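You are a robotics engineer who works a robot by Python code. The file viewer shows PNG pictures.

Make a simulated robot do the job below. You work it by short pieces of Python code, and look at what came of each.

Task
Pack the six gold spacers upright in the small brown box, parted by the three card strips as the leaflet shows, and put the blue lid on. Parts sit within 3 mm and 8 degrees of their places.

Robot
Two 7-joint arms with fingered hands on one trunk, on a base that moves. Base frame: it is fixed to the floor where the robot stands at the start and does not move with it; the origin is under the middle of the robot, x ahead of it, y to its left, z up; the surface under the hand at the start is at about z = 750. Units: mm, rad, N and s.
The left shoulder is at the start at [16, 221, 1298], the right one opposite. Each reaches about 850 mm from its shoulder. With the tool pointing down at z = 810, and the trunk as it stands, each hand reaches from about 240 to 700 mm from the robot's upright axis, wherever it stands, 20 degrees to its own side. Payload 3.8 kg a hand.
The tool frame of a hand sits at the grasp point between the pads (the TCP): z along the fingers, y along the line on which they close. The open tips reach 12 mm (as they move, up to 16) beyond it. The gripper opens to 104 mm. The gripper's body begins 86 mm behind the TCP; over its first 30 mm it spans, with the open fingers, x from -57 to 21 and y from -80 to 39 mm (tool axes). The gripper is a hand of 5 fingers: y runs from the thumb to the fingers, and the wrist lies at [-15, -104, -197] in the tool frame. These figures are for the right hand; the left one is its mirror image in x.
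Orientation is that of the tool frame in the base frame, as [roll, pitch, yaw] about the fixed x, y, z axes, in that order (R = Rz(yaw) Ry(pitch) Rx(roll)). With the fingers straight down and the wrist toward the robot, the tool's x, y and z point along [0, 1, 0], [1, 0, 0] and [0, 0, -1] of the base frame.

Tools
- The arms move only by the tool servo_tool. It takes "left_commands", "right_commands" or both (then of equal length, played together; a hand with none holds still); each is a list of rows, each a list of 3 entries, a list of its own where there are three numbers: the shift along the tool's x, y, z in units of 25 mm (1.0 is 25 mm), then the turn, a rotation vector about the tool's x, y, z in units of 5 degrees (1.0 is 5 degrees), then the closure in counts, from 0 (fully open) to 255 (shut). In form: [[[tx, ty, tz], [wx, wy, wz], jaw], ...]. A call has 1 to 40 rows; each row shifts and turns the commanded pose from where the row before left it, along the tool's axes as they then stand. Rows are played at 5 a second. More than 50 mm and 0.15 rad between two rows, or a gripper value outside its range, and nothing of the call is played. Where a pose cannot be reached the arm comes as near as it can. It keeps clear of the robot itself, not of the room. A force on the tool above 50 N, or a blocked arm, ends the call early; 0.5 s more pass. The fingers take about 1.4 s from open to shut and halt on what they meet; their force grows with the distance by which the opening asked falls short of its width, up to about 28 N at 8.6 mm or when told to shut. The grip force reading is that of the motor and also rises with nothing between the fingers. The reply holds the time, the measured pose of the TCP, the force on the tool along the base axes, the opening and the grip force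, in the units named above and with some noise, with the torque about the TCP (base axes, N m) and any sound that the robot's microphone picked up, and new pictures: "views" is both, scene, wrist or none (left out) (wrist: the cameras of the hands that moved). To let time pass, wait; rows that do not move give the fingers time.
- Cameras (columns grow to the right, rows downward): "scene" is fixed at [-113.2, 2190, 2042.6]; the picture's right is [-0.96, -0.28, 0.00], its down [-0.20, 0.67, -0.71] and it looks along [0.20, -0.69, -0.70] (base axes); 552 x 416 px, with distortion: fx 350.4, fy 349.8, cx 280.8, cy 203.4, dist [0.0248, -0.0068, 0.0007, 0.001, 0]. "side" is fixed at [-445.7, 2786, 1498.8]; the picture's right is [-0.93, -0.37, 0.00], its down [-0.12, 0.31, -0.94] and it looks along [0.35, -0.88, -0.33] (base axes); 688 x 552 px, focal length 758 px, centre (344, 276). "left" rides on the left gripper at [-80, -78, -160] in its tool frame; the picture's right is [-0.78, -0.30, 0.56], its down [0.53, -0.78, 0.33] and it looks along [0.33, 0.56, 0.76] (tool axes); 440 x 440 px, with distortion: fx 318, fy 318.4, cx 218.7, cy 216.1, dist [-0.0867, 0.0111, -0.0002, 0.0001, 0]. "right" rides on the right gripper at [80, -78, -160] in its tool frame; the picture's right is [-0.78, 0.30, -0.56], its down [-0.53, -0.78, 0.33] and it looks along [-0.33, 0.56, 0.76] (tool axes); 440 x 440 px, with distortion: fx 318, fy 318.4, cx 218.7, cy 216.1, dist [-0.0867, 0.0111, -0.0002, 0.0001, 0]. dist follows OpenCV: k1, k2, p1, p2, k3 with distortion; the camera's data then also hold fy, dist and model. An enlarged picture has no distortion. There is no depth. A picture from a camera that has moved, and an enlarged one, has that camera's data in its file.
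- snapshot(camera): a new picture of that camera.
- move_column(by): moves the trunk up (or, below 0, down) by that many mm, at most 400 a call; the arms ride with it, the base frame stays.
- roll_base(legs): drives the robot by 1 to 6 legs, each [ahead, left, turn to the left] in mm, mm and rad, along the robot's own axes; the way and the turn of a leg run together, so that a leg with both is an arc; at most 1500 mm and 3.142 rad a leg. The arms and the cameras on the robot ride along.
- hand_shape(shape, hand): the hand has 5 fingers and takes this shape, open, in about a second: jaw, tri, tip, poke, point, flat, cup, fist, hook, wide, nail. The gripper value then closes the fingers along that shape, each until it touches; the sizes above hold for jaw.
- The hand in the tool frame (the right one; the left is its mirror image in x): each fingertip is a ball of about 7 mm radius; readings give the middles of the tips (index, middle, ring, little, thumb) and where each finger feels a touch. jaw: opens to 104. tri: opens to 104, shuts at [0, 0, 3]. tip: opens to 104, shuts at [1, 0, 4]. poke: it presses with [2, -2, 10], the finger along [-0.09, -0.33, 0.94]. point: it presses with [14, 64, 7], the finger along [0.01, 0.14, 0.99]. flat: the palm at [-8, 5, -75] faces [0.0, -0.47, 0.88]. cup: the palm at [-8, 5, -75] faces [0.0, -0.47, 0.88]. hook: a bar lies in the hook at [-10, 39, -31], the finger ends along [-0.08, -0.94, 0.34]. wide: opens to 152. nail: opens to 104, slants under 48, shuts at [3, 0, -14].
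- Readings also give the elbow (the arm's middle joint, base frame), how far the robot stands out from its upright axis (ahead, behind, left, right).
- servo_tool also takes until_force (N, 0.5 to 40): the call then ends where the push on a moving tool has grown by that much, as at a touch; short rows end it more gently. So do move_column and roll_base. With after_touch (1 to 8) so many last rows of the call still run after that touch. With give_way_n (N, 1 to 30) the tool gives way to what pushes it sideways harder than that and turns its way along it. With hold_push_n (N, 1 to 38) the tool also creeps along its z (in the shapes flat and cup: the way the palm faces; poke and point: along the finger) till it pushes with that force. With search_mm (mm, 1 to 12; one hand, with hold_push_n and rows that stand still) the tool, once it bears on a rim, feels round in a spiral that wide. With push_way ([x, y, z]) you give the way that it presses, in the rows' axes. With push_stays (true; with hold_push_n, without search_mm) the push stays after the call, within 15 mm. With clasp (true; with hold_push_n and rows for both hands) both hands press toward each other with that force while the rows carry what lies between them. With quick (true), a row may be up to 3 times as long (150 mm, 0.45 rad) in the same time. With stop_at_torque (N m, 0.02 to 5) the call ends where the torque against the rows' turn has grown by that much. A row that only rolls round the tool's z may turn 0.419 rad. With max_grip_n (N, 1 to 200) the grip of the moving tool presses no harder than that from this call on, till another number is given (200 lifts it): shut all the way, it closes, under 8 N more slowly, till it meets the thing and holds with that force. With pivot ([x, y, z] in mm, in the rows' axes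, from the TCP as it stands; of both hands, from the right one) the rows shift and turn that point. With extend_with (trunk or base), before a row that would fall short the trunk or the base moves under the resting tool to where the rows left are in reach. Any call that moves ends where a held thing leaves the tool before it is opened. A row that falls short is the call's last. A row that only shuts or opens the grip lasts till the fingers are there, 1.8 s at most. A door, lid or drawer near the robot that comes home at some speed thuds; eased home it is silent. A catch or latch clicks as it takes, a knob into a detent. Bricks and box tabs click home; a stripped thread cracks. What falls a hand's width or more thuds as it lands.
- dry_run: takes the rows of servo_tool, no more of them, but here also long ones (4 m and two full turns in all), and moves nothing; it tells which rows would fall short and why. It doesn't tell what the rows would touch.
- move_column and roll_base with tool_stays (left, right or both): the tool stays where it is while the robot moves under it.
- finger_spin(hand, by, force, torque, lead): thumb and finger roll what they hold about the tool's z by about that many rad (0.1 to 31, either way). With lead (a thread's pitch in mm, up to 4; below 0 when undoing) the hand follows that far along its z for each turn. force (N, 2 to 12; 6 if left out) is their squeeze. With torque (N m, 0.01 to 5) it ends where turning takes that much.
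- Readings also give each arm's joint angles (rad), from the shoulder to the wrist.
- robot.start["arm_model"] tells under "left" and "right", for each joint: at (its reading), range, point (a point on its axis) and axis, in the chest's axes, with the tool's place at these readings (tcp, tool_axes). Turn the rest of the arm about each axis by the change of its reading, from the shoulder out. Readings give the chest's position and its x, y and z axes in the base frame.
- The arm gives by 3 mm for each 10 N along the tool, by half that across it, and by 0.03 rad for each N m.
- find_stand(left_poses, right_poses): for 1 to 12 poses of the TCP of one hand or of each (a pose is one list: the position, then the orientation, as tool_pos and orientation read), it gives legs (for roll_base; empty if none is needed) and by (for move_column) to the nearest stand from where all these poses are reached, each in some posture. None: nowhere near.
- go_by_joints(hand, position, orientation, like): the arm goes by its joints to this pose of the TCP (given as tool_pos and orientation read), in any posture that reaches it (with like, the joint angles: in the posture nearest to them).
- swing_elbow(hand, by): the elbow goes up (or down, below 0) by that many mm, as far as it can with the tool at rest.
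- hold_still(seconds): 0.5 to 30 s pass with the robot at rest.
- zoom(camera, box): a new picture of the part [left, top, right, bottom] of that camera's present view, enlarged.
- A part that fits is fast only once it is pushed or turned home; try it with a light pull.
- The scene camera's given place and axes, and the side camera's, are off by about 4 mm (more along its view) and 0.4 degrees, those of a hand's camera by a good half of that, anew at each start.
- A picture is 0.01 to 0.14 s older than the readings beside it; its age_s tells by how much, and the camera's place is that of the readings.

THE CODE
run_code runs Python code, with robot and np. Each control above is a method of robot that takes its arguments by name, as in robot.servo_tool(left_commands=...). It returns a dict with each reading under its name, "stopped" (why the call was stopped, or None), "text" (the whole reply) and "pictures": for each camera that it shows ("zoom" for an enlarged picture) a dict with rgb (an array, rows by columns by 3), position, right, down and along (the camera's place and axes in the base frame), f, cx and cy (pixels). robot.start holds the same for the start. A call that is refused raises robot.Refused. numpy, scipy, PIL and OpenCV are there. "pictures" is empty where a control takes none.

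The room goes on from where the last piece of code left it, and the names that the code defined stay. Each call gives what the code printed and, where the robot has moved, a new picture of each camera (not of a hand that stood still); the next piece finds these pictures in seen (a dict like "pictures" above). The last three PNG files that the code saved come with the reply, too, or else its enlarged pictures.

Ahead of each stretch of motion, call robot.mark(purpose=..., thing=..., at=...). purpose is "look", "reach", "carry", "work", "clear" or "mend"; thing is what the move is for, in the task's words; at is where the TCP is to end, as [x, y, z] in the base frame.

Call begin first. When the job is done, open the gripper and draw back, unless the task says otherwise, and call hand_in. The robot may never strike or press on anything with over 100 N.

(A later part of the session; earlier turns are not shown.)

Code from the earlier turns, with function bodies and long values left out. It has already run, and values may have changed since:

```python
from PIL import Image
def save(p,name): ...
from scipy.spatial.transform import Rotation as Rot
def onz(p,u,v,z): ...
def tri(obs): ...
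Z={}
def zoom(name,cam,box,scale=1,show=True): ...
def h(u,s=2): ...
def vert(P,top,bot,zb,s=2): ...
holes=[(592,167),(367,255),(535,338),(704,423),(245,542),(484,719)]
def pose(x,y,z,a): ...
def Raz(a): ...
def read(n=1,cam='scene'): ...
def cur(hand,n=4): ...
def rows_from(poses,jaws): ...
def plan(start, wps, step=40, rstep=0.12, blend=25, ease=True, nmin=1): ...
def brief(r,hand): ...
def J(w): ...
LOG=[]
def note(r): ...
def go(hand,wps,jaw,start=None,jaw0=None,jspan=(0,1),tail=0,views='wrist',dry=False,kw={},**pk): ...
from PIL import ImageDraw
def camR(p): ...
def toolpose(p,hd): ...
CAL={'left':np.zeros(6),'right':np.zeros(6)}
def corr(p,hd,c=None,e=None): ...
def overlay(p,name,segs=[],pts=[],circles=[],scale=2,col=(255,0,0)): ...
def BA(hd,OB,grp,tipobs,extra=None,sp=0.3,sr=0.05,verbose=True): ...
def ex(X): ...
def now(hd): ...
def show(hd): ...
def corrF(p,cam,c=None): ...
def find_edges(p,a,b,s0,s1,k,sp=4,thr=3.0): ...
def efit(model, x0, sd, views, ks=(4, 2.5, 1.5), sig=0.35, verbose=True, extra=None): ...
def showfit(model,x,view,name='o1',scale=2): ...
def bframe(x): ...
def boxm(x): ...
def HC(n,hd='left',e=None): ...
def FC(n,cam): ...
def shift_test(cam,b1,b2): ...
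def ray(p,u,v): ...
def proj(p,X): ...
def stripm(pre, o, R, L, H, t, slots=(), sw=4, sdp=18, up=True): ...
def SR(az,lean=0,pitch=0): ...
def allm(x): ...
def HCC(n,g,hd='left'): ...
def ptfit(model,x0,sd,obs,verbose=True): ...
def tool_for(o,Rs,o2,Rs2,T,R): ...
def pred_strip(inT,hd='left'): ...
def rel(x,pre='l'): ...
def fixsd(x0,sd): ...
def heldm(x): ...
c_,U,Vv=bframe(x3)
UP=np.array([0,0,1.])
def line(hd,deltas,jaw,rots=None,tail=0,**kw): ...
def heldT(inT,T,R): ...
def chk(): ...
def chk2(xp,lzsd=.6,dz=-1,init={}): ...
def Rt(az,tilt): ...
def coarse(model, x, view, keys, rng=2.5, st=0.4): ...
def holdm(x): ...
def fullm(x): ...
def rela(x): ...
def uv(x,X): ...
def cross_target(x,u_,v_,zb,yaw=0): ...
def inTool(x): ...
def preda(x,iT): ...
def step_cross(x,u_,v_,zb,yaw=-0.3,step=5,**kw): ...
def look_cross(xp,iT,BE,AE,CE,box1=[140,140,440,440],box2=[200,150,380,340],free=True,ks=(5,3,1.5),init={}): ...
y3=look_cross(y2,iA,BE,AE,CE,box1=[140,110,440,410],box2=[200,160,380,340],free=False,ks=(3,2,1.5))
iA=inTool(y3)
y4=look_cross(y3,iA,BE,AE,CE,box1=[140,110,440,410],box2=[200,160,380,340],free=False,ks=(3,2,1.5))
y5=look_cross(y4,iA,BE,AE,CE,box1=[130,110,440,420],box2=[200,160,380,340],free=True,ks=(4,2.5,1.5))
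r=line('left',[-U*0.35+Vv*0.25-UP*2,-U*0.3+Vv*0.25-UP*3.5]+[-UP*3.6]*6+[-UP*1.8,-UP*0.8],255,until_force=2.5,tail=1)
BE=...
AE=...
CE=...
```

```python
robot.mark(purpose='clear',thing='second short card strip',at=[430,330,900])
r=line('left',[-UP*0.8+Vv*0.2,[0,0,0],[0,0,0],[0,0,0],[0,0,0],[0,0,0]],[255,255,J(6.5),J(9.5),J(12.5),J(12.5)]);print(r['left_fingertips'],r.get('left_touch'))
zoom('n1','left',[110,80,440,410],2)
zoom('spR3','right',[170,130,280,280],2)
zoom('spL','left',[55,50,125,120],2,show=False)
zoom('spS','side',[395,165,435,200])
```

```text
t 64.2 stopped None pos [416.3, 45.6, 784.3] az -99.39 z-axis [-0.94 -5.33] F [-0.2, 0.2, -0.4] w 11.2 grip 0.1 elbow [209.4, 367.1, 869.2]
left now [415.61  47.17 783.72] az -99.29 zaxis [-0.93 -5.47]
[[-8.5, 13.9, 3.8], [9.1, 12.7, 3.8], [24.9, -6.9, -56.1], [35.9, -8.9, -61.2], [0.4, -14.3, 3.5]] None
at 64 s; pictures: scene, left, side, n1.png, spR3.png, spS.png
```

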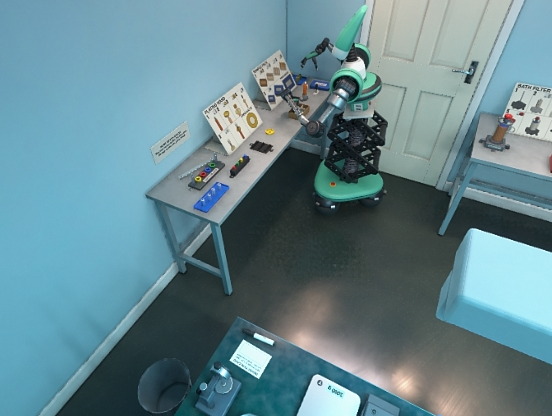

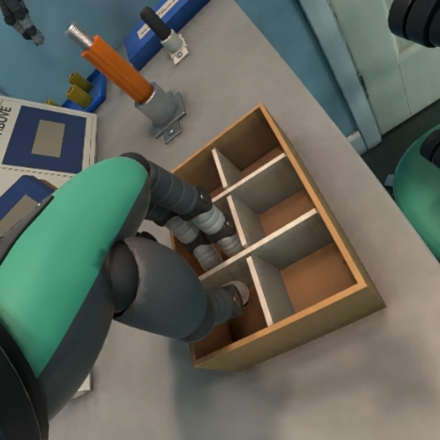

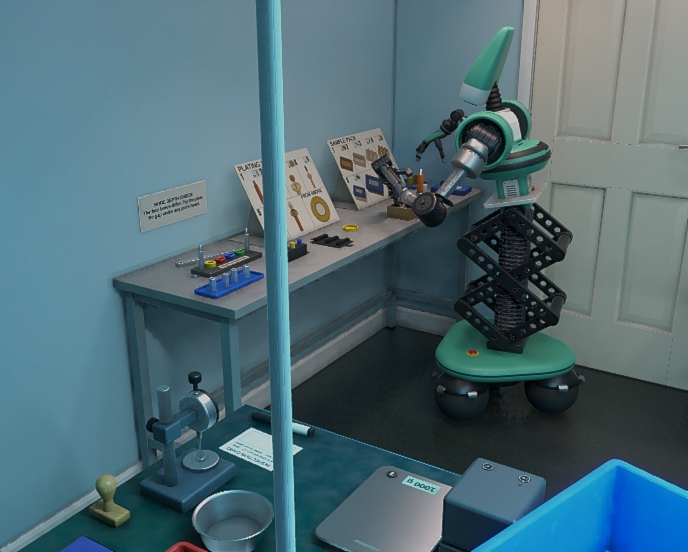

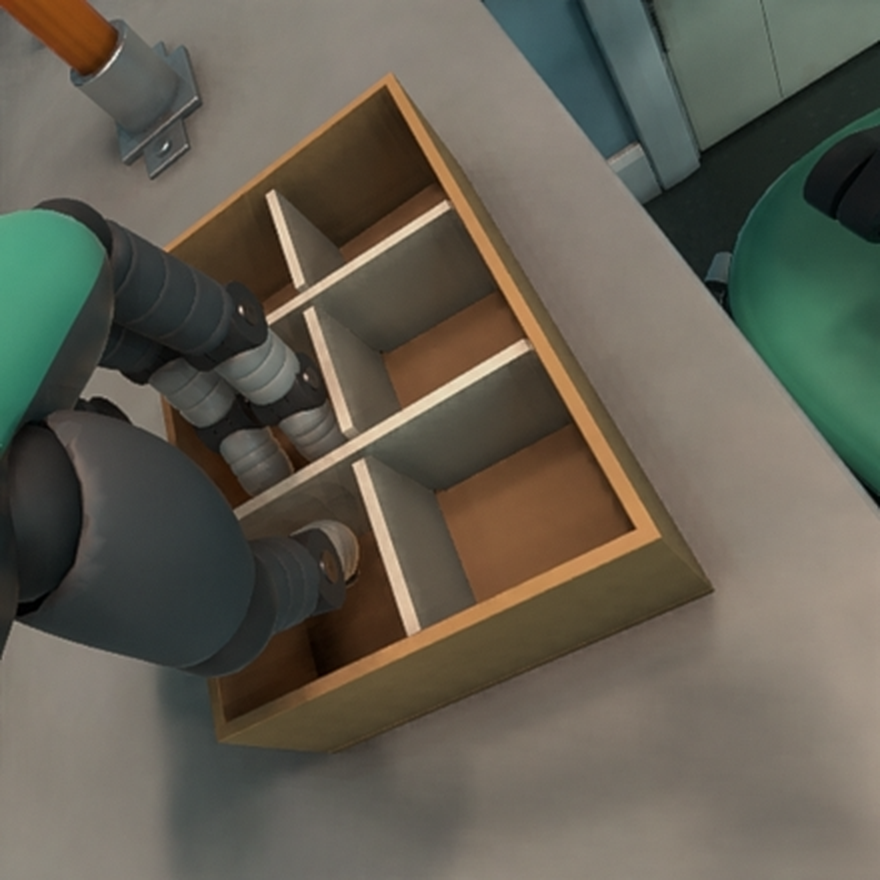

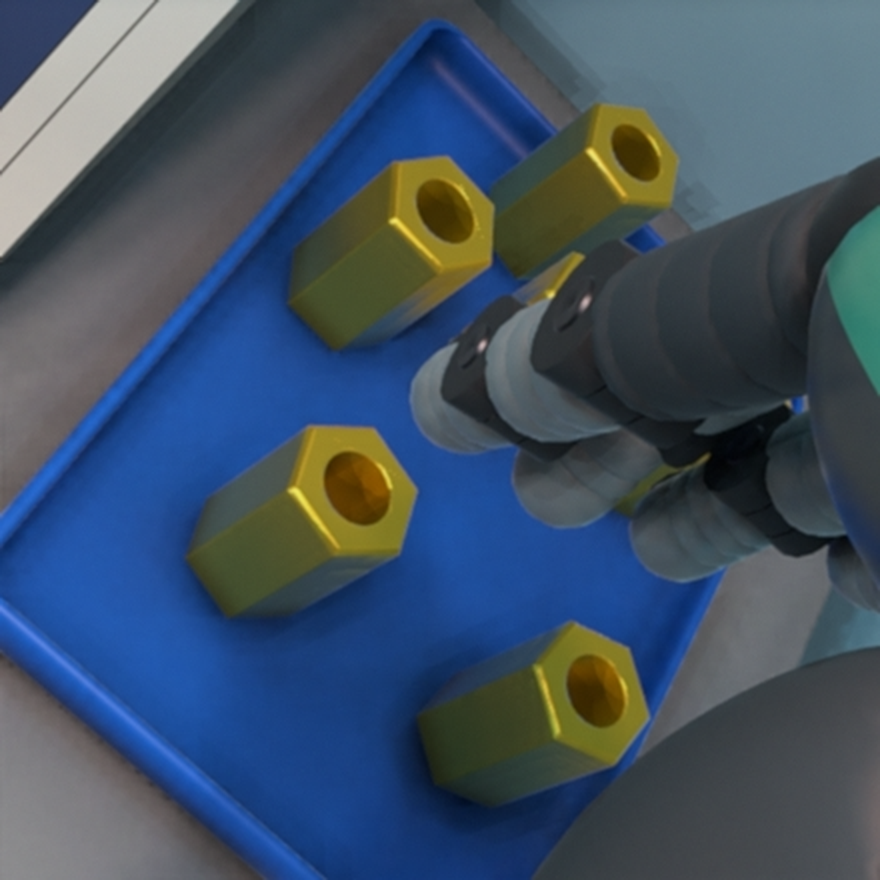

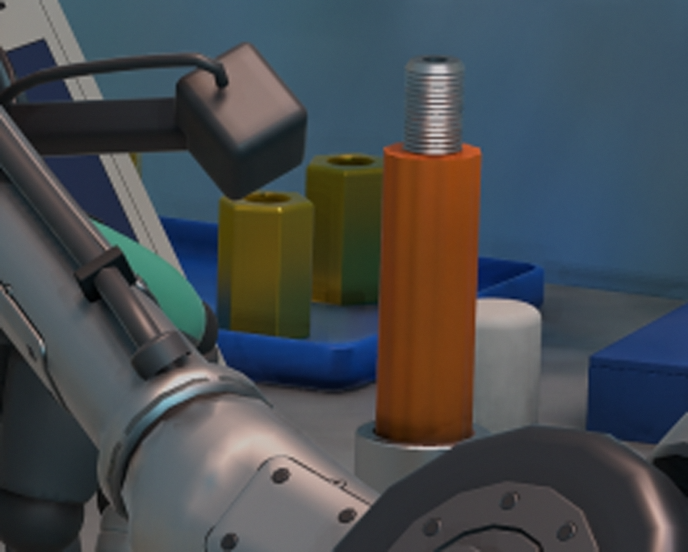

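```python
OBR={'h1':dict(spR=(592,167),spR3=(636,153)),'h2':dict(spR=(367,255),spR3=(445,212)),'h5':dict(spR=(245,542),spR3=(358,488)),'h6':dict(spR=(484,719),spR3=(596,690)),
'b5a':dict(spR=(109,592),spR3=(187,558)),'b5b':dict(spR=(150,648),spR3=(229,617)),'b2a':dict(spR=(237,323),spR3=(289,301)),'b2b':dict(spR=(285,369),spR3=(335,351)),'b6':dict(spR=(417,817),spR3=(492,807)),
'tray':dict(spR=(425,15),spR3=(433,18))}
Image.fromarray(Z['lidR2']['rgb']).resize((880,880),Image.LANCZOS).save('lidR2.png')
for k,o in OBR.items(): print(k,tri([(Z[n],h(u),h(v)) for n,(u,v) in o.items()]))
tipR=[('spR3',np.array([6,58.4,3.3]),(468,395),3),('spR3',np.array([-10.6,59.5,3.8]),(565,472),3),('spR3',np.array([-28.4,59.5,0.1]),(683,525),3)]
def exR(X):
    zs=np.array([X[k][2] for k in ['h1','h2','h5','h6']]);zb=np.array([X[k][2] for k in ['b5a','b5b','b2a','b2b','b6']])
    P=corrF(Z['spS'],'side')
    return list((zs-zs.mean())/0.15)+list((zb-zb.mean())/0.3)+list((proj(P,X['h5'])[0]-[266,197])/6)+list((proj(P,X['h6'])[0]-[350,160])/6)
cR,XR,ER=BA('right',OBR,dict(spR=0,spR3=1),tipR,exR,sp=0.6,sr=0.07)
CAL['right']=cR.copy()
print(proj(corrF(Z['spS'],'side'),[XR['h5'],XR['h6']]))
```

```text
h1 (array([ 648.7 , -490.85,  787.41]), [0.96, 0.96])
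h2 (array([ 600.59, -455.33,  786.01]), [0.85, 0.85])
h5 (array([ 533.05, -459.95,  786.05]), [0.88, 0.88])
h6 (array([ 524.73, -518.63,  787.76]), [1.1, 1.1])
b5a (array([ 525.82, -448.91,  745.46]), [0.88, 0.88])
b5b (array([ 519.66, -461.44,  745.75]), [0.79, 0.79])
b2a (array([ 591.18, -445.54,  746.54]), [0.97, 0.97])
b2b (array([ 587.99, -459.56,  745.86]), [0.98, 0.98])
b6 (array([ 513.8 , -527.28,  749.03]), [1.2, 1.2])
tray (array([ 682.07, -447.93,  751.69]), [0.08, 0.08])
chi2 24.40495575399292 n 29
cal [ 0.45 -1.56 -0.63  0.18 -0.1  -0.01] sd [1.02 1.21 1.25 0.16 0.18 0.23]
[[-0.59 -0.14 -0.21 -0.01  0.05  0.02]
 [ 0.93  0.15  0.61 -0.   -0.05 -0.01]]
h1 [ 641.   -488.67  793.27]
h2 [ 592.73 -453.39  793.26]
h5 [ 526.75 -457.99  793.28]
h6 [ 519.58 -516.37  793.28]
b5a [ 518.89 -446.92  754.85]
b5b [ 513.04 -459.24  754.85]
b2a [ 583.25 -443.83  754.86]
b2b [ 579.78 -457.39  754.82]
b6 [ 508.8  -525.11  754.87]
tray [ 672.98 -446.34  758.79]
[[271.07 202.85]
 [354.26 166.14]]
at 64 s; pictures: lidR2.png
```

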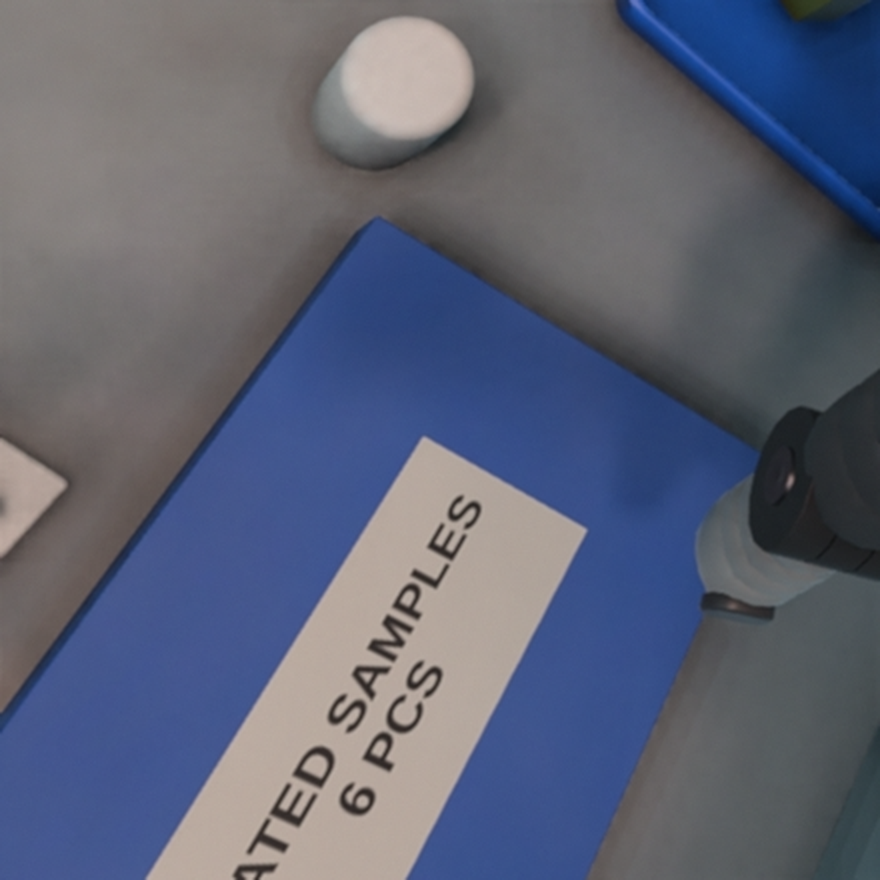

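```python
VX={1:[(538,167),(553,119),(608,118),(644,165),(628,218),(573,221)],2:[(310,267),(320,211),(377,197),(424,243),(415,302),(357,316)],3:[(479,319),(511,279),(569,295),(591,353),(558,398),(499,383)],
4:[(651,401),(686,364),(739,386),(754,447),(716,483),(664,463)],5:[(178,549),(203,485),(271,479),(310,537),(286,601),(219,606)],6:[(425,697),(468,652),(528,674),(544,742),(499,790),(439,768)]}
P=corr(Z['spR'],'right',None,ER[0]);SP={}
for k,vs in VX.items():
    q=np.array([onz(P,h(u),h(v),793.0) for u,v in vs]);c=q.mean(0);w=(q-c)[:,0]+1j*(q-c)[:,1]
    n=(np.degrees(np.angle((w**6).sum())/6)+30)%60
    hc=onz(P,h(holes[k-1][0]),h(holes[k-1][1]),793.3)
    SP[k]=(hc,n);print(k,c,hc,'R %.2f'%abs(w).mean(),'normal %.1f'%n,'pinch',round((n+14)%60,1))
cells={(i,j):np.array([392.2,26.6,0])+U*23.5*i+Vv*47*j for i in (-1,1) for j in (-1,0,1)}
for azs in [{k:(SP[k][1]+14)%60 for k in SP},{k:(SP[k][1]+14+30)%60-30 for k in SP}]:
    Rp=[pose(*SP[k][0][:2],793,azs[k]) for k in (1,4,6)]+[pose(*SP[1][0][:2],860,azs[1])]+[pose(*cells[c][:2],799,34.5) for c in [(1,1),(-1,1),(-1,-1)]]+[pose(510,-220,860,30),pose(335,-435,768,80),pose(392,27,795,-10.5)]
    print(azs,robot.find_stand(right_poses=Rp)['text'])
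    for q in Rp: print(np.round(q[:3]),round(np.degrees(q[5])-90),robot.find_stand(right_poses=[q])['text'].replace('\n',' '))
```

```text
1 [ 640.96 -488.49  793.  ] [ 641.08 -488.52  793.3 ] R 13.61 normal 36.3 pinch 50.3
2 [ 592.95 -453.57  793.  ] [ 592.87 -453.32  793.3 ] R 13.32 normal 46.3 pinch 0.3
3 [ 597.68 -493.14  793.  ] [ 597.45 -493.11  793.3 ] R 13.50 normal 17.6 pinch 31.6
4 [ 601.79 -535.59  793.  ] [ 602.04 -535.84  793.3 ] R 13.56 normal 9.4 pinch 23.4
5 [ 526.74 -458.11  793.  ] [ 526.71 -457.99  793.3 ] R 13.44 normal 34.6 pinch 48.6
6 [ 519.5 -516.6  793. ] [ 519.56 -516.34  793.3 ] R 13.58 normal 9.3 pinch 23.3
{1: np.float64(50.31219908428715), 2: np.float64(0.25631179138433424), 3: np.float64(31.57703009909699), 4: np.float64(23.423692676931914), 5: np.float64(48.64602277335526), 6: np.float64(23.25212246820055)} legs: [[75.0, -150.0, 0.0]]
by: 0.0
[ 641. -489.  793.] 50 legs: [[75.0, -75.0, 0.0]] by: -100.0
[ 602. -536.  793.] 23 legs: [[75.0, -75.0, 0.0]] by: 0.0
[ 520. -516.  793.] 23 legs: [] by: -100.0
[ 641. -489.  860.] 50 legs: [[75.0, -75.0, 0.0]] by: -100.0
[424.  68. 799.] 34 legs: [] by: 0.0
[378.  77. 799.] 34 legs: [] by: 0.0
[360. -15. 799.] 34 legs: [] by: 0.0
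[ 510 -220  860] 30 legs: [] by: 0.0
[ 335 -435  768] 80 legs: [] by: 0.0
[392  27 795] -10 legs: [] by: 0.0
{1: np.float64(-9.687800915712842), 2: np.float64(0.25631179138433424), 3: np.float64(-28.422969900903013), 4: np.float64(23.423692676931914), 5: np.float64(-11.35397722664473), 6: np.float64(23.252122468200554)} legs: [[75.0, -75.0, 0.0]]
by: 0.0
[ 641. -489.  793.] -10 legs: [] by: -100.0
[ 602. -536.  793.] 23 legs: [[75.0, -75.0, 0.0]] by: 0.0
[ 520. -516.  793.] 23 legs: [] by: -100.0
[ 641. -489.  860.] -10 legs: [[75.0, 0.0, 0.0]] by: 0.0
[424.  68. 799.] 34 legs: [] by: 0.0
[378.  77. 799.] 34 legs: [] by: 0.0
[360. -15. 799.] 34 legs: [] by: 0.0
[ 510 -220  860] 30 legs: [] by: 0.0
[ 335 -435  768] 80 legs: [] by: 0.0
[392  27 795] -10 legs: [] by: 0.0
at 64 s; pictures: scene, side
```

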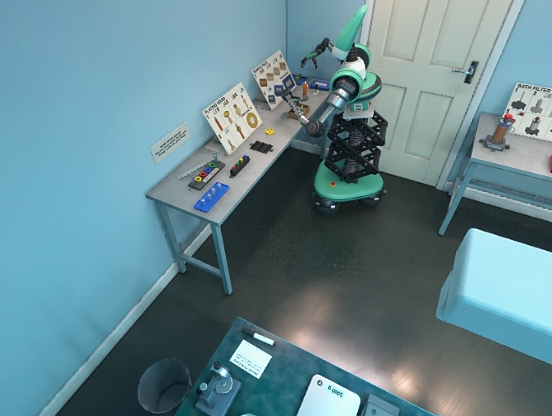

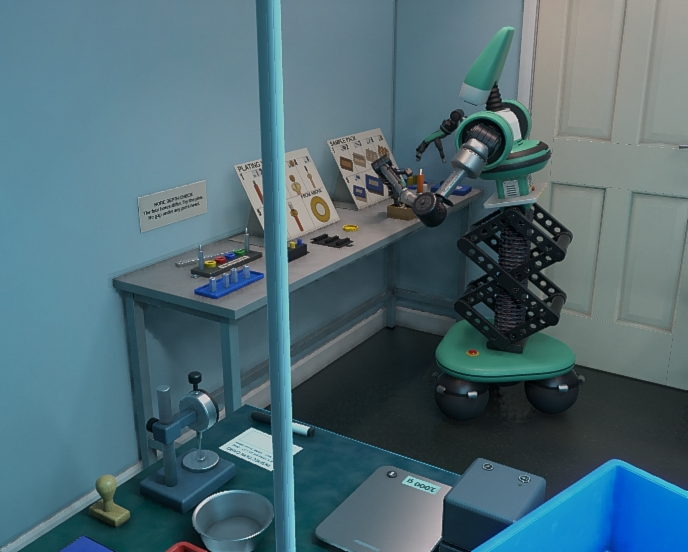

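```python
zoom('rm1','scene',[290,90,450,230],1.5)
zoom('rm2','side',[400,170,620,430],1.3)
P=corrF(Z['rm1'],'scene');print(P['f'])
im=Image.fromarray(P['rgb']).resize((P['rgb'].shape[1]*2,P['rgb'].shape[0]*2),Image.LANCZOS);d=ImageDraw.Draw(im)
for gx in range(-400,701,100):
    q=(proj(P,[[gx,y,0] for y in np.linspace(-900,400,14)])+.5)*2;d.line([tuple(a) for a in q],fill=(255,255,0) if gx else (255,0,0))
for gy in range(-900,401,100):
    q=(proj(P,[[x,gy,0] for x in np.linspace(-400,700,12)])+.5)*2;d.line([tuple(a) for a in q],fill=(255,255,0) if gy else (255,0,0))
im.save('grid.png')
```

```text
1044.3
at 64 s; pictures: rm1.png, rm2.png, grid.png
```

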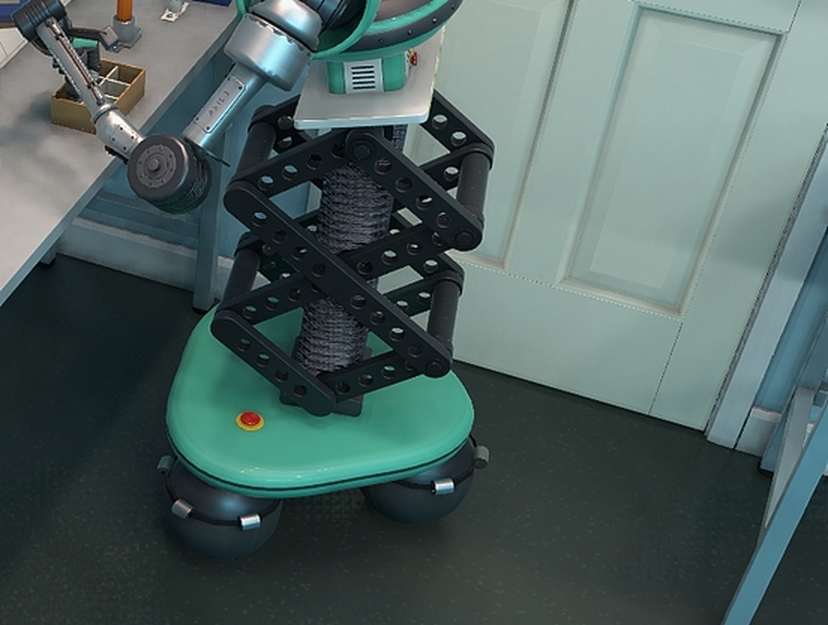

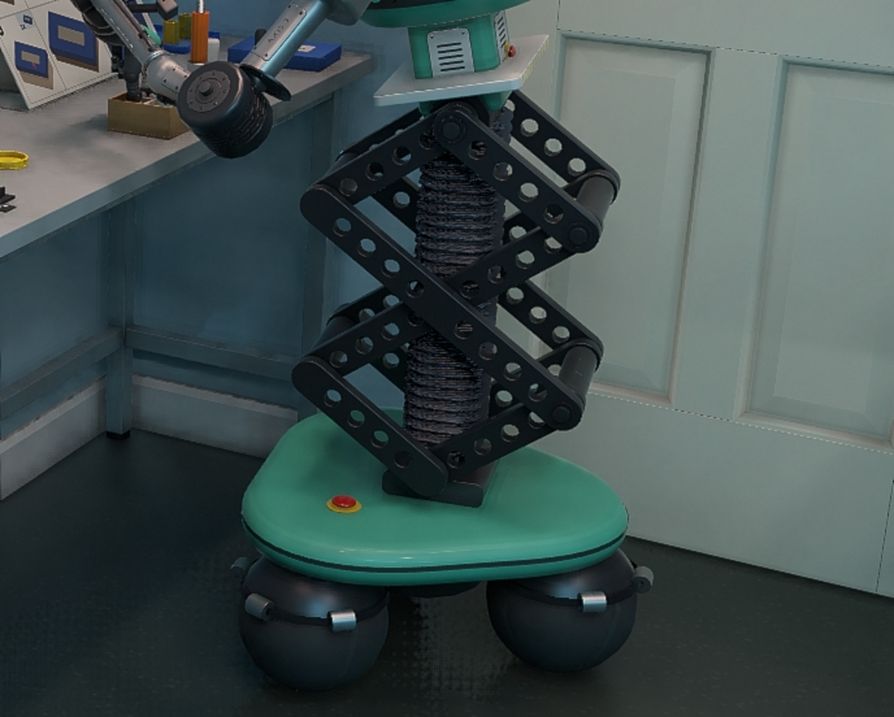

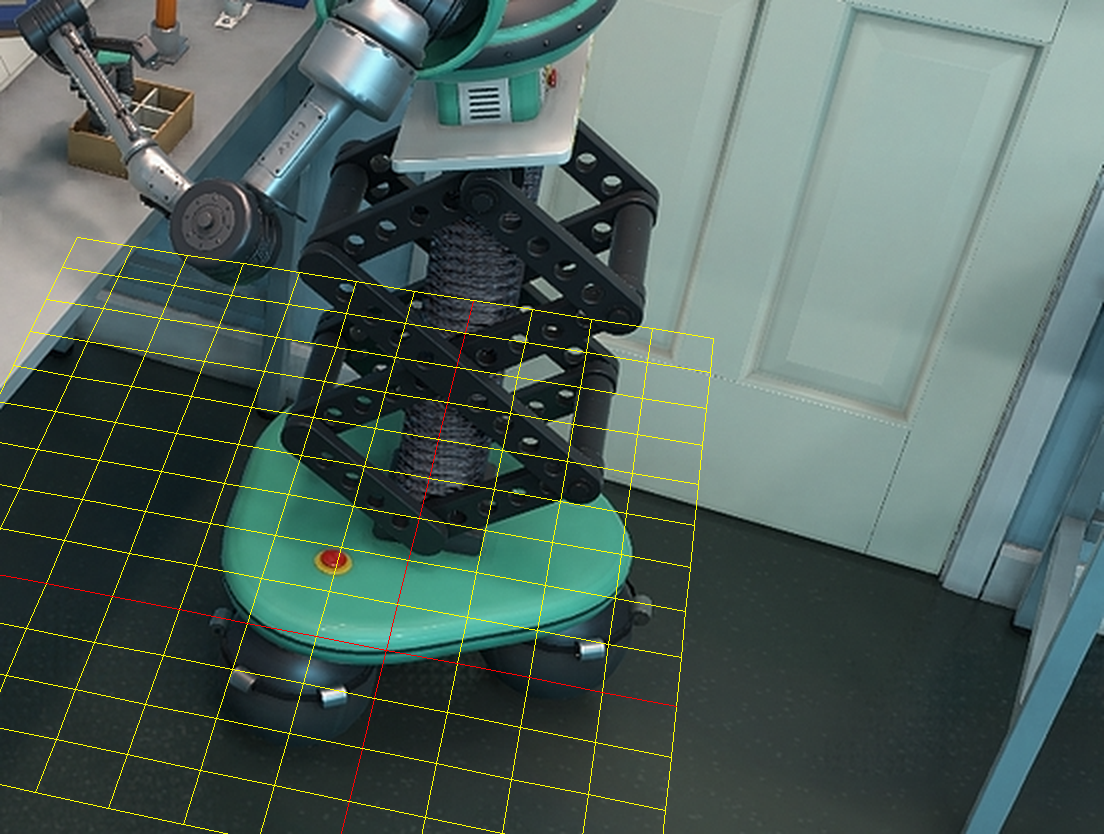

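```python
P=corrF(Z['rm1'],'scene');Q=corrF(Z['rm2'],'side')
pts=[onz(P,h(u,1.5),h(v,1.5),0) for u,v in [(455,360),(650,415),(706,430)]]+[onz(Q,h(u,1.3),h(v,1.3),0) for u,v in [(628,535),(880,594)]]
print('door bottom',np.array(pts))
print('skirting foot',onz(P,h(62,1.5),h(254,1.5),0),onz(P,h(192,1.5),h(294,1.5),0),onz(Q,h(135,1.3),h(428,1.3),0),onz(Q,h(270,1.3),h(457,1.3),0))
print('leg',onz(P,h(203,1.5),h(311,1.5),0),'rear leg',onz(Q,h(118,1.3),h(439,1.3),0))
R0=corr(robot.start['pictures']['right'],'right')
print('table right edge',[onz(R0,u,v,751.5) for u,v in [(228,243),(170,345),(112,438)]])
zoom('wR','right',[100,0,330,150],2)
zoom('wS','side',[360,110,460,220])
zoom('wL','left',[0,0,240,240],2)
```

```text
door bottom [[-264.33 -470.69    0.  ]
 [-649.41 -404.16    0.  ]
 [-754.61 -388.44    0.  ]
 [-266.54 -478.78    0.  ]
 [-648.21 -407.53    0.  ]]
skirting foot [ 609.04 -604.54    0.  ] [ 300.69 -540.44    0.  ] [ 620.78 -608.53    0.  ] [ 356.88 -571.18    0.  ]
leg [ 265.78 -488.02    0.  ] rear leg [ 633.51 -548.34   -0.  ]
table right edge [array([ 664.35, -613.83,  751.5 ]), array([ 442.09, -574.74,  751.5 ]), array([ 297.64, -543.45,  751.5 ])]
at 64 s; pictures: wR.png, wS.png, wL.png
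```

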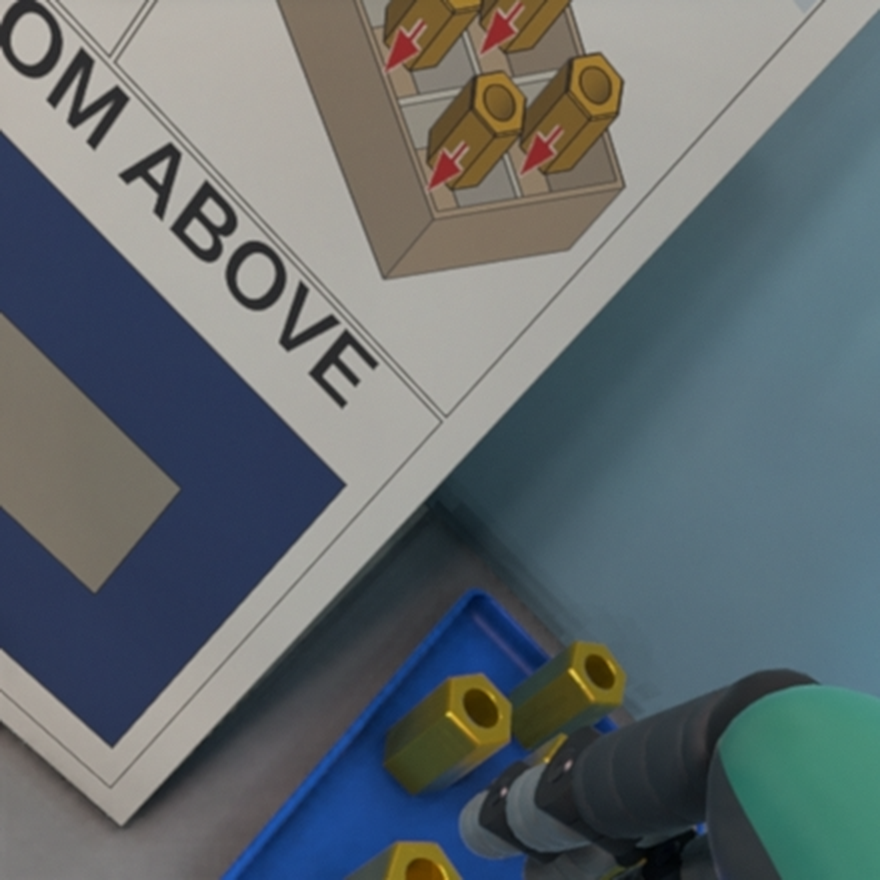

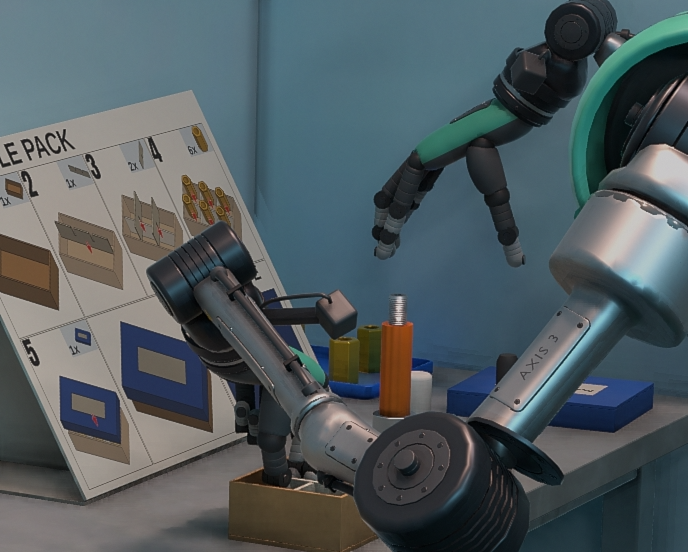

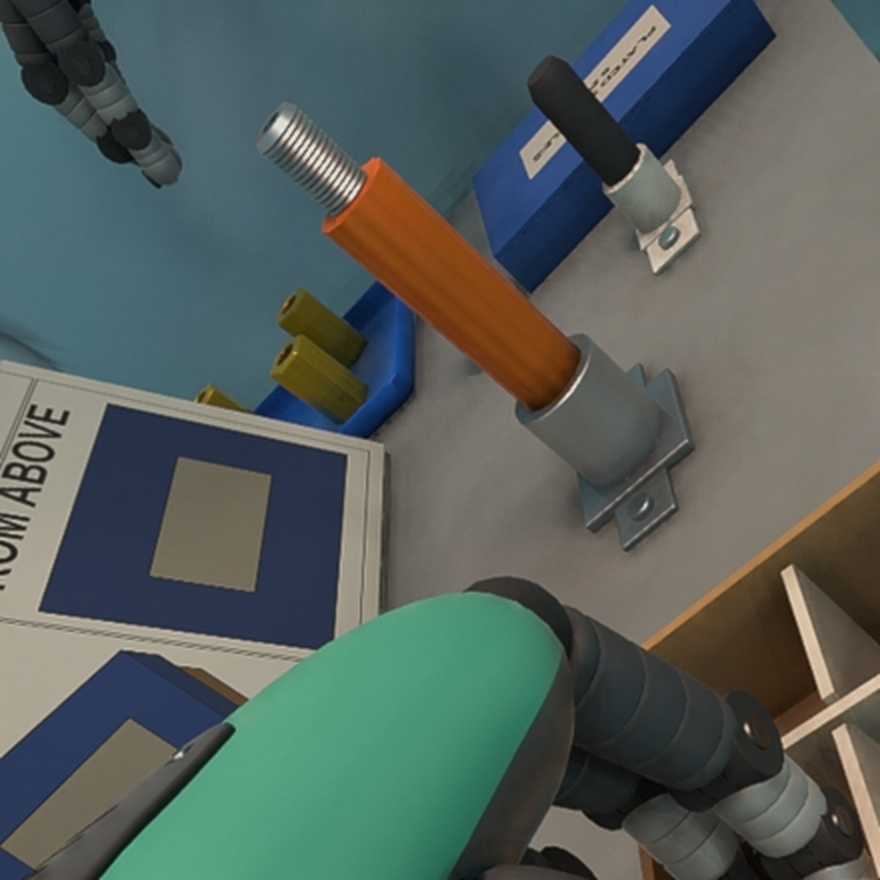

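```python
AM=robot.start['arm_model']
def fk(hd,q,chest):
    m=AM[hd];Rm=np.eye(3);t=np.zeros(3);pts=[];axs=[]
    for i in range(7):
        p=Rm@np.array(m['point'][i])+t;a=Rm@np.array(m['axis'][i]);a/=np.linalg.norm(a);pts.append(p);axs.append(a)
        D=Rot.from_rotvec(a*(q[i]-m['at'][i])).as_matrix();Rm=D@Rm;t=D@(t-p)+p
    tcp=Rm@np.array(m['tcp'])+t;Rt_=Rm@np.array(m['tool_axes']).T
    cp,cA=chest;W=lambda v:cA@v+cp
    return W(tcp),cA@Rt_,np.array([W(p) for p in pts]),np.array([cA@a for a in axs])
def chest(r): return np.array(r['chest position']),np.array(r['chest axes']).T
def swivel(hd,pts):
    S_,E_,W_=pts[1],pts[3],pts[5];n=(W_-S_)/np.linalg.norm(W_-S_);dn=-UP-n*(-UP@n);dn/=np.linalg.norm(dn);o=np.cross(n,dn)*(1 if hd=='left' else -1)
    return np.degrees(np.arctan2((E_-S_)@o,(E_-S_)@dn)),np.linalg.norm(W_-S_)
for r in LOG:
    tcp,Rm,pts,ax=fk('left',r['left_joint angles'],chest(r));print(r['t'],np.round(r['left_tool_pos']),'err',(tcp-r['left_tool_pos']).round(0),'el',pts[3].round(),np.round(r['left_elbow']),'sw %.0f d %.0f'%swivel('left',pts),r['left_joint angles'],r['stands out'][2])
for r in (LOG[0],LOG[-1]):
    tcp,Rm,pts,ax=fk('right',r['right_joint angles'],chest(r));print(pts.round(),ax[3],swivel('right',pts),r['stands out'])
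```

```text
0.0 [ 490.   57. 1071.] err [ 1.  2. -0.] el [ 195.  249. 1066.] [ 196.  248. 1067.] sw 23 d 399 [0.592, 0.147, -0.546, 1.944, 0.087, -1.803, 0.578] 313.0
0.9 [ 490.   57. 1071.] err [1. 1. 1.] el [ 195.  248. 1066.] [ 196.  248. 1067.] sw 23 d 399 [0.592, 0.145, -0.546, 1.946, 0.086, -1.803, 0.578] 313.0
3.6 [ 570.  468. 1072.] err [ 1.  1. -0.] el [ 178.  415. 1148.] [ 177.  414. 1146.] sw 30 d 536 [0.71, 0.723, 0.017, 1.262, 0.846, -1.429, -0.389] 551.0
6.8 [570. 471. 872.] err [-0.  0. -0.] el [181. 442. 926.] [180. 440. 926.] sw 37 d 490 [0.668, 0.843, 0.136, 1.522, 0.97, -1.475, -0.295] 550.0
8.7 [566. 469. 786.] err [-1. -2.  2.] el [157. 427. 898.] [154. 429. 897.] sw 39 d 496 [0.501, 0.773, 0.157, 1.494, 0.939, -1.304, -0.361] 550.0
11.1 [566. 469. 786.] err [-1. -2.  2.] el [157. 427. 898.] [154. 429. 897.] sw 39 d 496 [0.501, 0.773, 0.157, 1.494, 0.939, -1.304, -0.361] 550.0
15.1 [395.  37. 857.] err [ 0. -1.  3.] el [204. 298. 836.] [206. 297. 835.] sw 30 d 271 [0.625, 0.337, -0.749, 2.44, 0.171, -1.955, 0.73] 374.0
16.5 [390.  27. 829.] err [ 0. -1.  4.] el [175. 319. 831.] [174. 322. 829.] sw 31 d 260 [0.531, 0.424, -0.878, 2.477, -0.03, -1.777, 0.808] 396.0
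18.9 [392.  25. 785.] err [ 1. -1.  3.] el [152. 334. 829.] [151. 334. 828.] sw 30 d 278 [0.452, 0.48, -0.918, 2.412, -0.094, -1.628, 0.852] 408.0
19.6 [390.  25. 784.] err [-0.  0.  2.] el [149. 336. 829.] [152. 338. 828.] sw 30 d 277 [0.443, 0.487, -0.92, 2.417, -0.098, -1.625, 0.853] 410.0
20.7 [390.  25. 784.] err [0. 0. 3.] el [150. 336. 829.] [152. 338. 828.] sw 30 d 277 [0.445, 0.487, -0.92, 2.419, -0.098, -1.627, 0.853] 410.0
22.3 [390.  28. 785.] err [-0. -2.  2.] el [149. 337. 829.] [149. 336. 827.] sw 30 d 277 [0.443, 0.49, -0.918, 2.419, -0.096, -1.623, 0.853] 410.0
26.5 [521. 500. 811.] err [ 0. -1.  1.] el [ 95. 451. 905.] [ 98. 451. 906.] sw 46 d 465 [0.202, 0.871, 0.4, 1.648, 1.134, -1.203, -0.394] 587.0
28.2 [521. 500. 786.] err [-0. -3.  1.] el [ 92. 445. 897.] [ 93. 446. 898.] sw 46 d 470 [0.183, 0.84, 0.384, 1.627, 1.121, -1.159, -0.424] 586.0
30.1 [522. 500. 786.] err [-1. -2.  1.] el [ 92. 445. 897.] [ 92. 448. 896.] sw 46 d 470 [0.183, 0.84, 0.384, 1.627, 1.119, -1.159, -0.424] 586.0
34.5 [412.  -5. 840.] err [-2. -1.  1.] el [251. 324. 878.] [251. 324. 877.] sw 39 d 396 [0.846, 0.426, -0.661, 1.96, 1.335, -1.59, -0.702] 397.0
35.4 [409.  -0. 830.] err [-1. -1.  1.] el [245. 330. 876.] [244. 330. 872.] sw 40 d 390 [0.824, 0.447, -0.674, 1.984, 1.295, -1.574, -0.686] 402.0
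36.1 [410.  -1. 830.] err [-0. -1. -1.] el [243. 330. 875.] [243. 330. 874.] sw 40 d 391 [0.817, 0.447, -0.674, 1.981, 1.293, -1.562, -0.696] 402.0
38.1 [409.  -1. 808.] err [-1. -3.  1.] el [234. 328. 866.] [234. 330. 864.] sw 39 d 393 [0.773, 0.443, -0.679, 1.972, 1.26, -1.539, -0.731] 402.0
39.8 [410.  -3. 805.] err [-1. -1.  1.] el [244. 321. 870.] [242. 322. 868.] sw 39 d 411 [0.813, 0.417, -0.695, 1.894, 1.318, -1.588, -0.801] 395.0
41.8 [409.  -4. 786.] err [-0. -0.  0.] el [237. 322. 865.] [234. 322. 869.] sw 39 d 416 [0.785, 0.421, -0.71, 1.873, 1.297, -1.557, -0.838] 396.0
42.5 [410.  -2. 785.] err [-0. -2.  1.] el [236. 323. 865.] [236. 324. 864.] sw 39 d 415 [0.78, 0.424, -0.705, 1.878, 1.295, -1.552, -0.829] 397.0
44.5 [410.  -2. 785.] err [-1. -2.  1.] el [236. 323. 865.] [236. 324. 864.] sw 39 d 415 [0.78, 0.424, -0.707, 1.878, 1.295, -1.552, -0.827] 397.0
48.7 [479. 509. 808.] err [ 0. -2.  2.] el [ 66. 451. 903.] [ 66. 453. 902.] sw 47 d 447 [0.051, 0.855, 0.548, 1.737, 1.159, -1.272, -0.408] 594.0
50.1 [480. 505. 787.] err [-1. -1. -0.] el [ 63. 445. 896.] [ 63. 445. 897.] sw 47 d 450 [0.04, 0.826, 0.52, 1.721, 1.138, -1.229, -0.431] 591.0
52.0 [481. 506. 786.] err [-1. -2.  1.] el [ 63. 445. 896.] [ 63. 445. 897.] sw 47 d 450 [0.04, 0.826, 0.518, 1.723, 1.136, -1.227, -0.429] 590.0
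56.0 [418.  47. 851.] err [-0. -1.  1.] el [241. 356. 888.] [241. 360. 888.] sw 42 d 392 [0.834, 0.539, -0.572, 1.976, 1.447, -1.627, -0.761] 433.0
57.3 [419.  44. 829.] err [-0. -0.  1.] el [228. 360. 880.] [227. 363. 879.] sw 42 d 392 [0.773, 0.553, -0.571, 1.974, 1.421, -1.567, -0.805] 437.0
58.0 [418.  44. 828.] err [-1.  0.  0.] el [226. 360. 879.] [224. 360. 875.] sw 42 d 392 [0.764, 0.555, -0.571, 1.977, 1.419, -1.562, -0.798] 437.0
59.5 [417.  46. 814.] err [-2. -2.  1.] el [220. 361. 876.] [221. 362. 875.] sw 42 d 393 [0.74, 0.56, -0.579, 1.97, 1.407, -1.543, -0.82] 439.0
61.9 [417.  47. 785.] err [-2. -2. -0.] el [209. 363. 869.] [206. 363. 872.] sw 43 d 400 [0.689, 0.567, -0.599, 1.943, 1.375, -1.494, -0.88] 441.0
64.2 [416.  46. 784.] err [-1. -0.  1.] el [208. 363. 869.] [209. 367. 869.] sw 43 d 400 [0.688, 0.569, -0.597, 1.943, 1.375, -1.494, -0.881] 441.0
[[  17. -152. 1297.]
 [  17. -221. 1297.]
 [  22. -277. 1230.]
 [  60. -419. 1085.]
 [ 153. -444. 1136.]
 [ 324. -451. 1279.]
 [ 357. -451. 1235.]] [-0.48 -0.69  0.54] (np.float64(33.02534407094461), np.float64(384.3003701859616)) [566.0, 330.0, 313.0, 499.0]
[[  71. -153. 1085.]
 [  71. -222. 1085.]
 [  61. -281. 1021.]
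 [  62. -432.  880.]
 [ 154. -455.  936.]
 [ 323. -453. 1081.]
 [ 356. -453. 1037.]] [-0.52 -0.58  0.62] (np.float64(38.39458453534348), np.float64(341.7716957387616)) [506.0, 330.0, 441.0, 499.0]
at 64 s; pictures: none, as the robot has not moved
```

```python
wR=corr(Z['wR'],'right');wS=corrF(Z['wS'],'side');wL=corr(Z['wL'],'left')
LBR=tri([(wR,h(123),h(826)),(R0,85,247),(wL,h(386),h(444))]);LTR=tri([(R0,223,97),(wS,191,90)]);print('leaflet',LBR,LTR)
LBL=tri([(corr(robot.start['pictures']['left'],'left'),331,247),(wS,87,500)]);print(LBL)
STEM=tri([(wS,398,294),(wL,h(277),h(122))]);POST=tri([(wS,507,354),(wL,h(545),h(72))]);print('stem',STEM,'post',POST)
print('white',onz(corr(Z['lidR2'],'right'),h(407),h(77),786))
LBR,LTR,LBL,STEM,POST=LBR[0],LTR[0],LBL[0],STEM[0],POST[0]
def ik_step(hd,q,ch,p,R,it=30):
    q=np.array(q,float);lo,hi=np.array(AM[hd]['range']).T
    for _ in range(it):
        tcp,Rm,pts,ax=fk(hd,q,ch);e=np.r_[(p-tcp)/300,Rot.from_matrix(R.as_matrix()@Rm.T).as_rotvec()]
        if np.abs(e).max()<1e-4: break
        Jm=np.vstack([np.cross(ax,tcp-pts).T/300,ax.T]);dq=Jm.T@np.linalg.solve(Jm@Jm.T+1e-4*np.eye(6),e)
        q=np.clip(q+dq*min(1,0.2/np.abs(dq).max()),lo,hi)
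    return q,np.abs(e).max()
def set_swivel(hd,q,ch,target):
    q=np.array(q,float);tcp,Rm,pts,ax=fk(hd,q,ch);p,R=tcp,Rot.from_matrix(Rm)
    for _ in range(200):
        tcp,Rm,pts,ax=fk(hd,q,ch);s=swivel(hd,pts)[0]
        if abs(s-target)<0.5: break
        n=np.linalg.svd(np.vstack([np.cross(ax,tcp-pts).T/300,ax.T]))[2][-1]
        if (swivel(hd,fk(hd,q+n*0.01,ch)[2])[0]-s)*(target-s)<0: n=-n
        q,_=ik_step(hd,q+n*0.012,ch,p,R)
    return q
# check the minimum-norm guess on the left arm's last carry
q=np.array(LOG[17+8]['left_joint angles']);print(LOG[25]['t'])
ch=chest(LOG[-1]);tcp,Rm,_,_=fk('left',q,ch)
for p,R in plan((tcp,Rot.from_matrix(Rm)),[(tcp+UP*72,Rot.from_matrix(Rm)),(np.array([475,240,862.]),Rt(-58,4)),(np.array([418.5,47.8,865]),Rt(-100.7,4)),(np.array([418.5,47.8,850]),Rt(-100.7,4))],step=20): q,e=ik_step('left',q,ch,p,R)
print(q,LOG[26]['left_joint angles'],fk('left',q,ch)[2][3],LOG[26]['left_elbow'])
```

```text
leaflet (array([ 512.58, -384.09,  752.89]), [1.61, 1.84, 0.46]) (array([ 659.32, -408.91, 1014.95]), [0.95, 0.95])
(array([589.08,  30.57, 754.43]), [0.47, 0.47])
stem (array([ 405.8 , -203.18,  889.33]), [1.11, 1.11]) post (array([ 341.93, -316.84,  821.67]), [1.32, 1.32])
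white [ 434.95 -372.14  786.  ]
52.0
[ 0.83  0.54 -0.57  1.98  1.45 -1.62 -0.77] [0.834, 0.539, -0.572, 1.976, 1.447, -1.627, -0.761] [239.04 357.61 887.84] [241.2, 359.7, 887.8]
at 64 s; pictures: none, as the robot has not moved
```

```python
Image.fromarray(robot.start['pictures']['right']['rgb']).resize((880,880),Image.LANCZOS).save('R0.png')
zoom('cS','side',[380,60,420,160])
zoom('cC','scene',[265,0,305,60])
```

```text
at 64 s; pictures: R0.png, cS.png, cC.png
```

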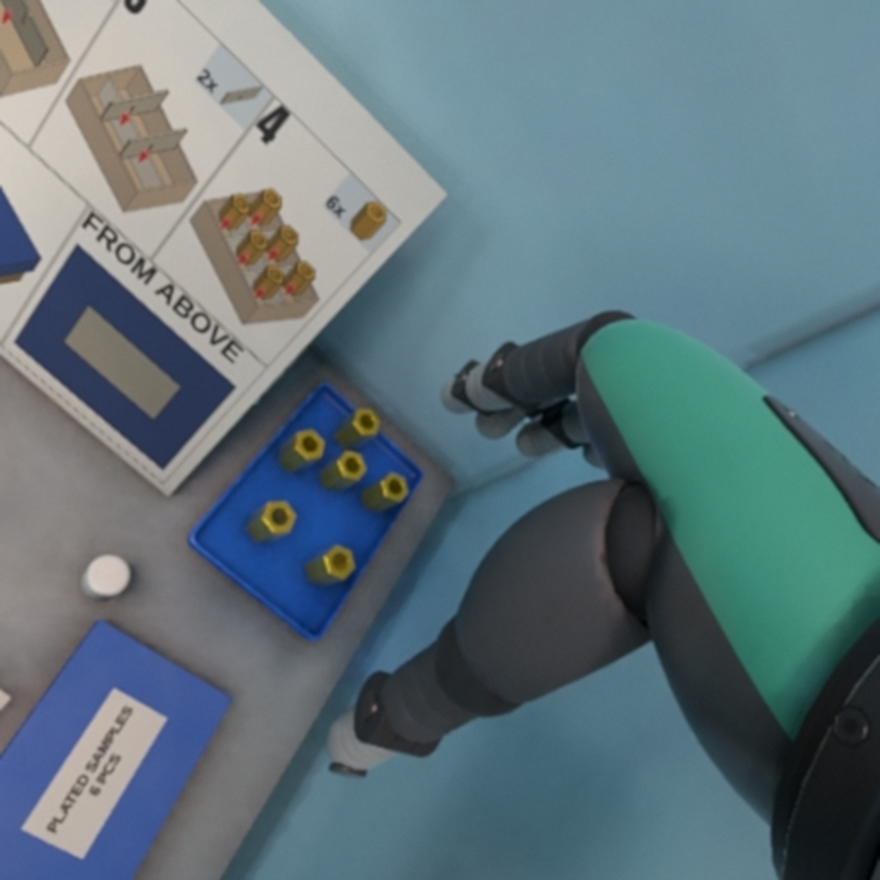

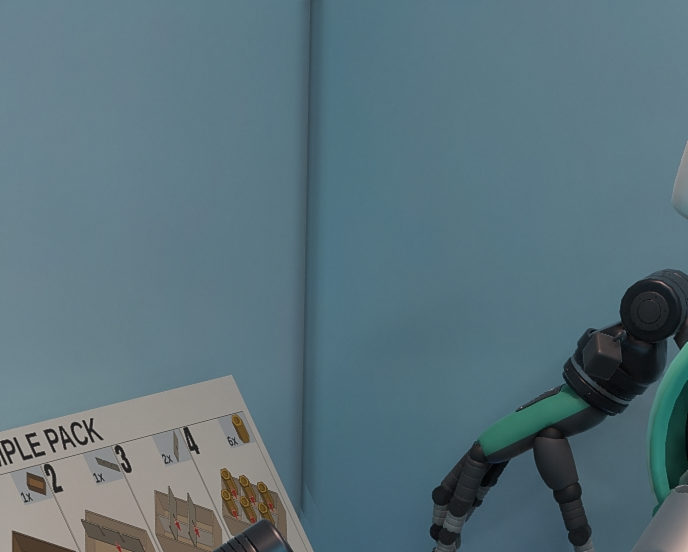

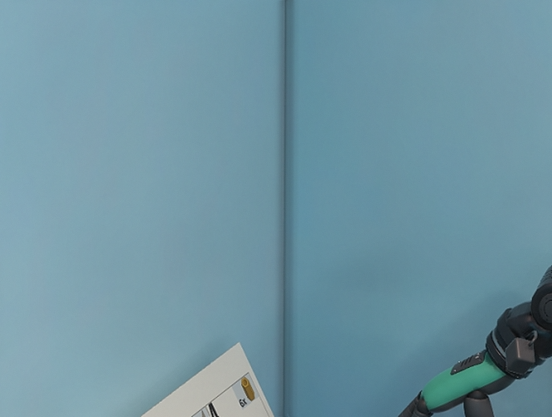

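```python
def hline(p,u,v):
    o,d=ray(p,u,v);n=np.array([-d[1],d[0]]);n/=np.linalg.norm(n);return n,n@o[:2]
Ls=[hline(corrF(Z['cS'],'side'),310,100),hline(corrF(Z['cS'],'side'),304,450),hline(corrF(Z['cC'],'scene'),286,100),hline(corrF(Z['cC'],'scene'),284,350),hline(R0,h(860),h(313)),hline(R0,h(770),h(356)),hline(R0,h(480),h(487))]
A=np.array([l[0] for l in Ls]);b=np.array([l[1] for l in Ls]);CN=np.linalg.lstsq(A,b,rcond=None)[0];print('corner',CN,A@CN-b)
print('table far edge',[onz(R0,h(u),h(v),751.5) for u,v in [(455,483),(400,425),(330,360)]])
uw=np.array([np.cos(np.radians(-10.7)),np.sin(np.radians(-10.7))]);vw=np.array([-uw[1],uw[0]])
for k in SP: print(k,'to back wall %.0f, to side wall %.0f'%((CN-SP[k][0][:2])@uw,(SP[k][0][:2]-CN)@vw))
print('door pts',[round((np.array(q)-CN)@vw) for q in [(-265,-475),(-649,-406),(620,-608),(357,-571)]],'elbow',(np.array([62,-432])-CN)@vw,'leaflet top',(CN-LTR[:2])@uw)
```

```text
corner [ 671.15 -630.05] [ 0.38  1.22 -0.71 -0.81 -1.62 -0.34  1.86]
table far edge [array([ 666.83, -610.95,  751.5 ]), array([ 687.5 , -533.04,  751.5 ]), array([ 703.95, -442.54,  751.5 ])]
1 to back wall 56, to side wall 133
2 to back wall 110, to side wall 159
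3 to back wall 98, to side wall 121
4 to back wall 85, to side wall 80
5 to back wall 174, to side wall 142
6 to back wall 170, to side wall 84
door pts [-21, -25, 12, 0] elbow 81.50548046497448 leaflet top 52.68229114997865
at 64 s; pictures: none, as the robot has not moved
```

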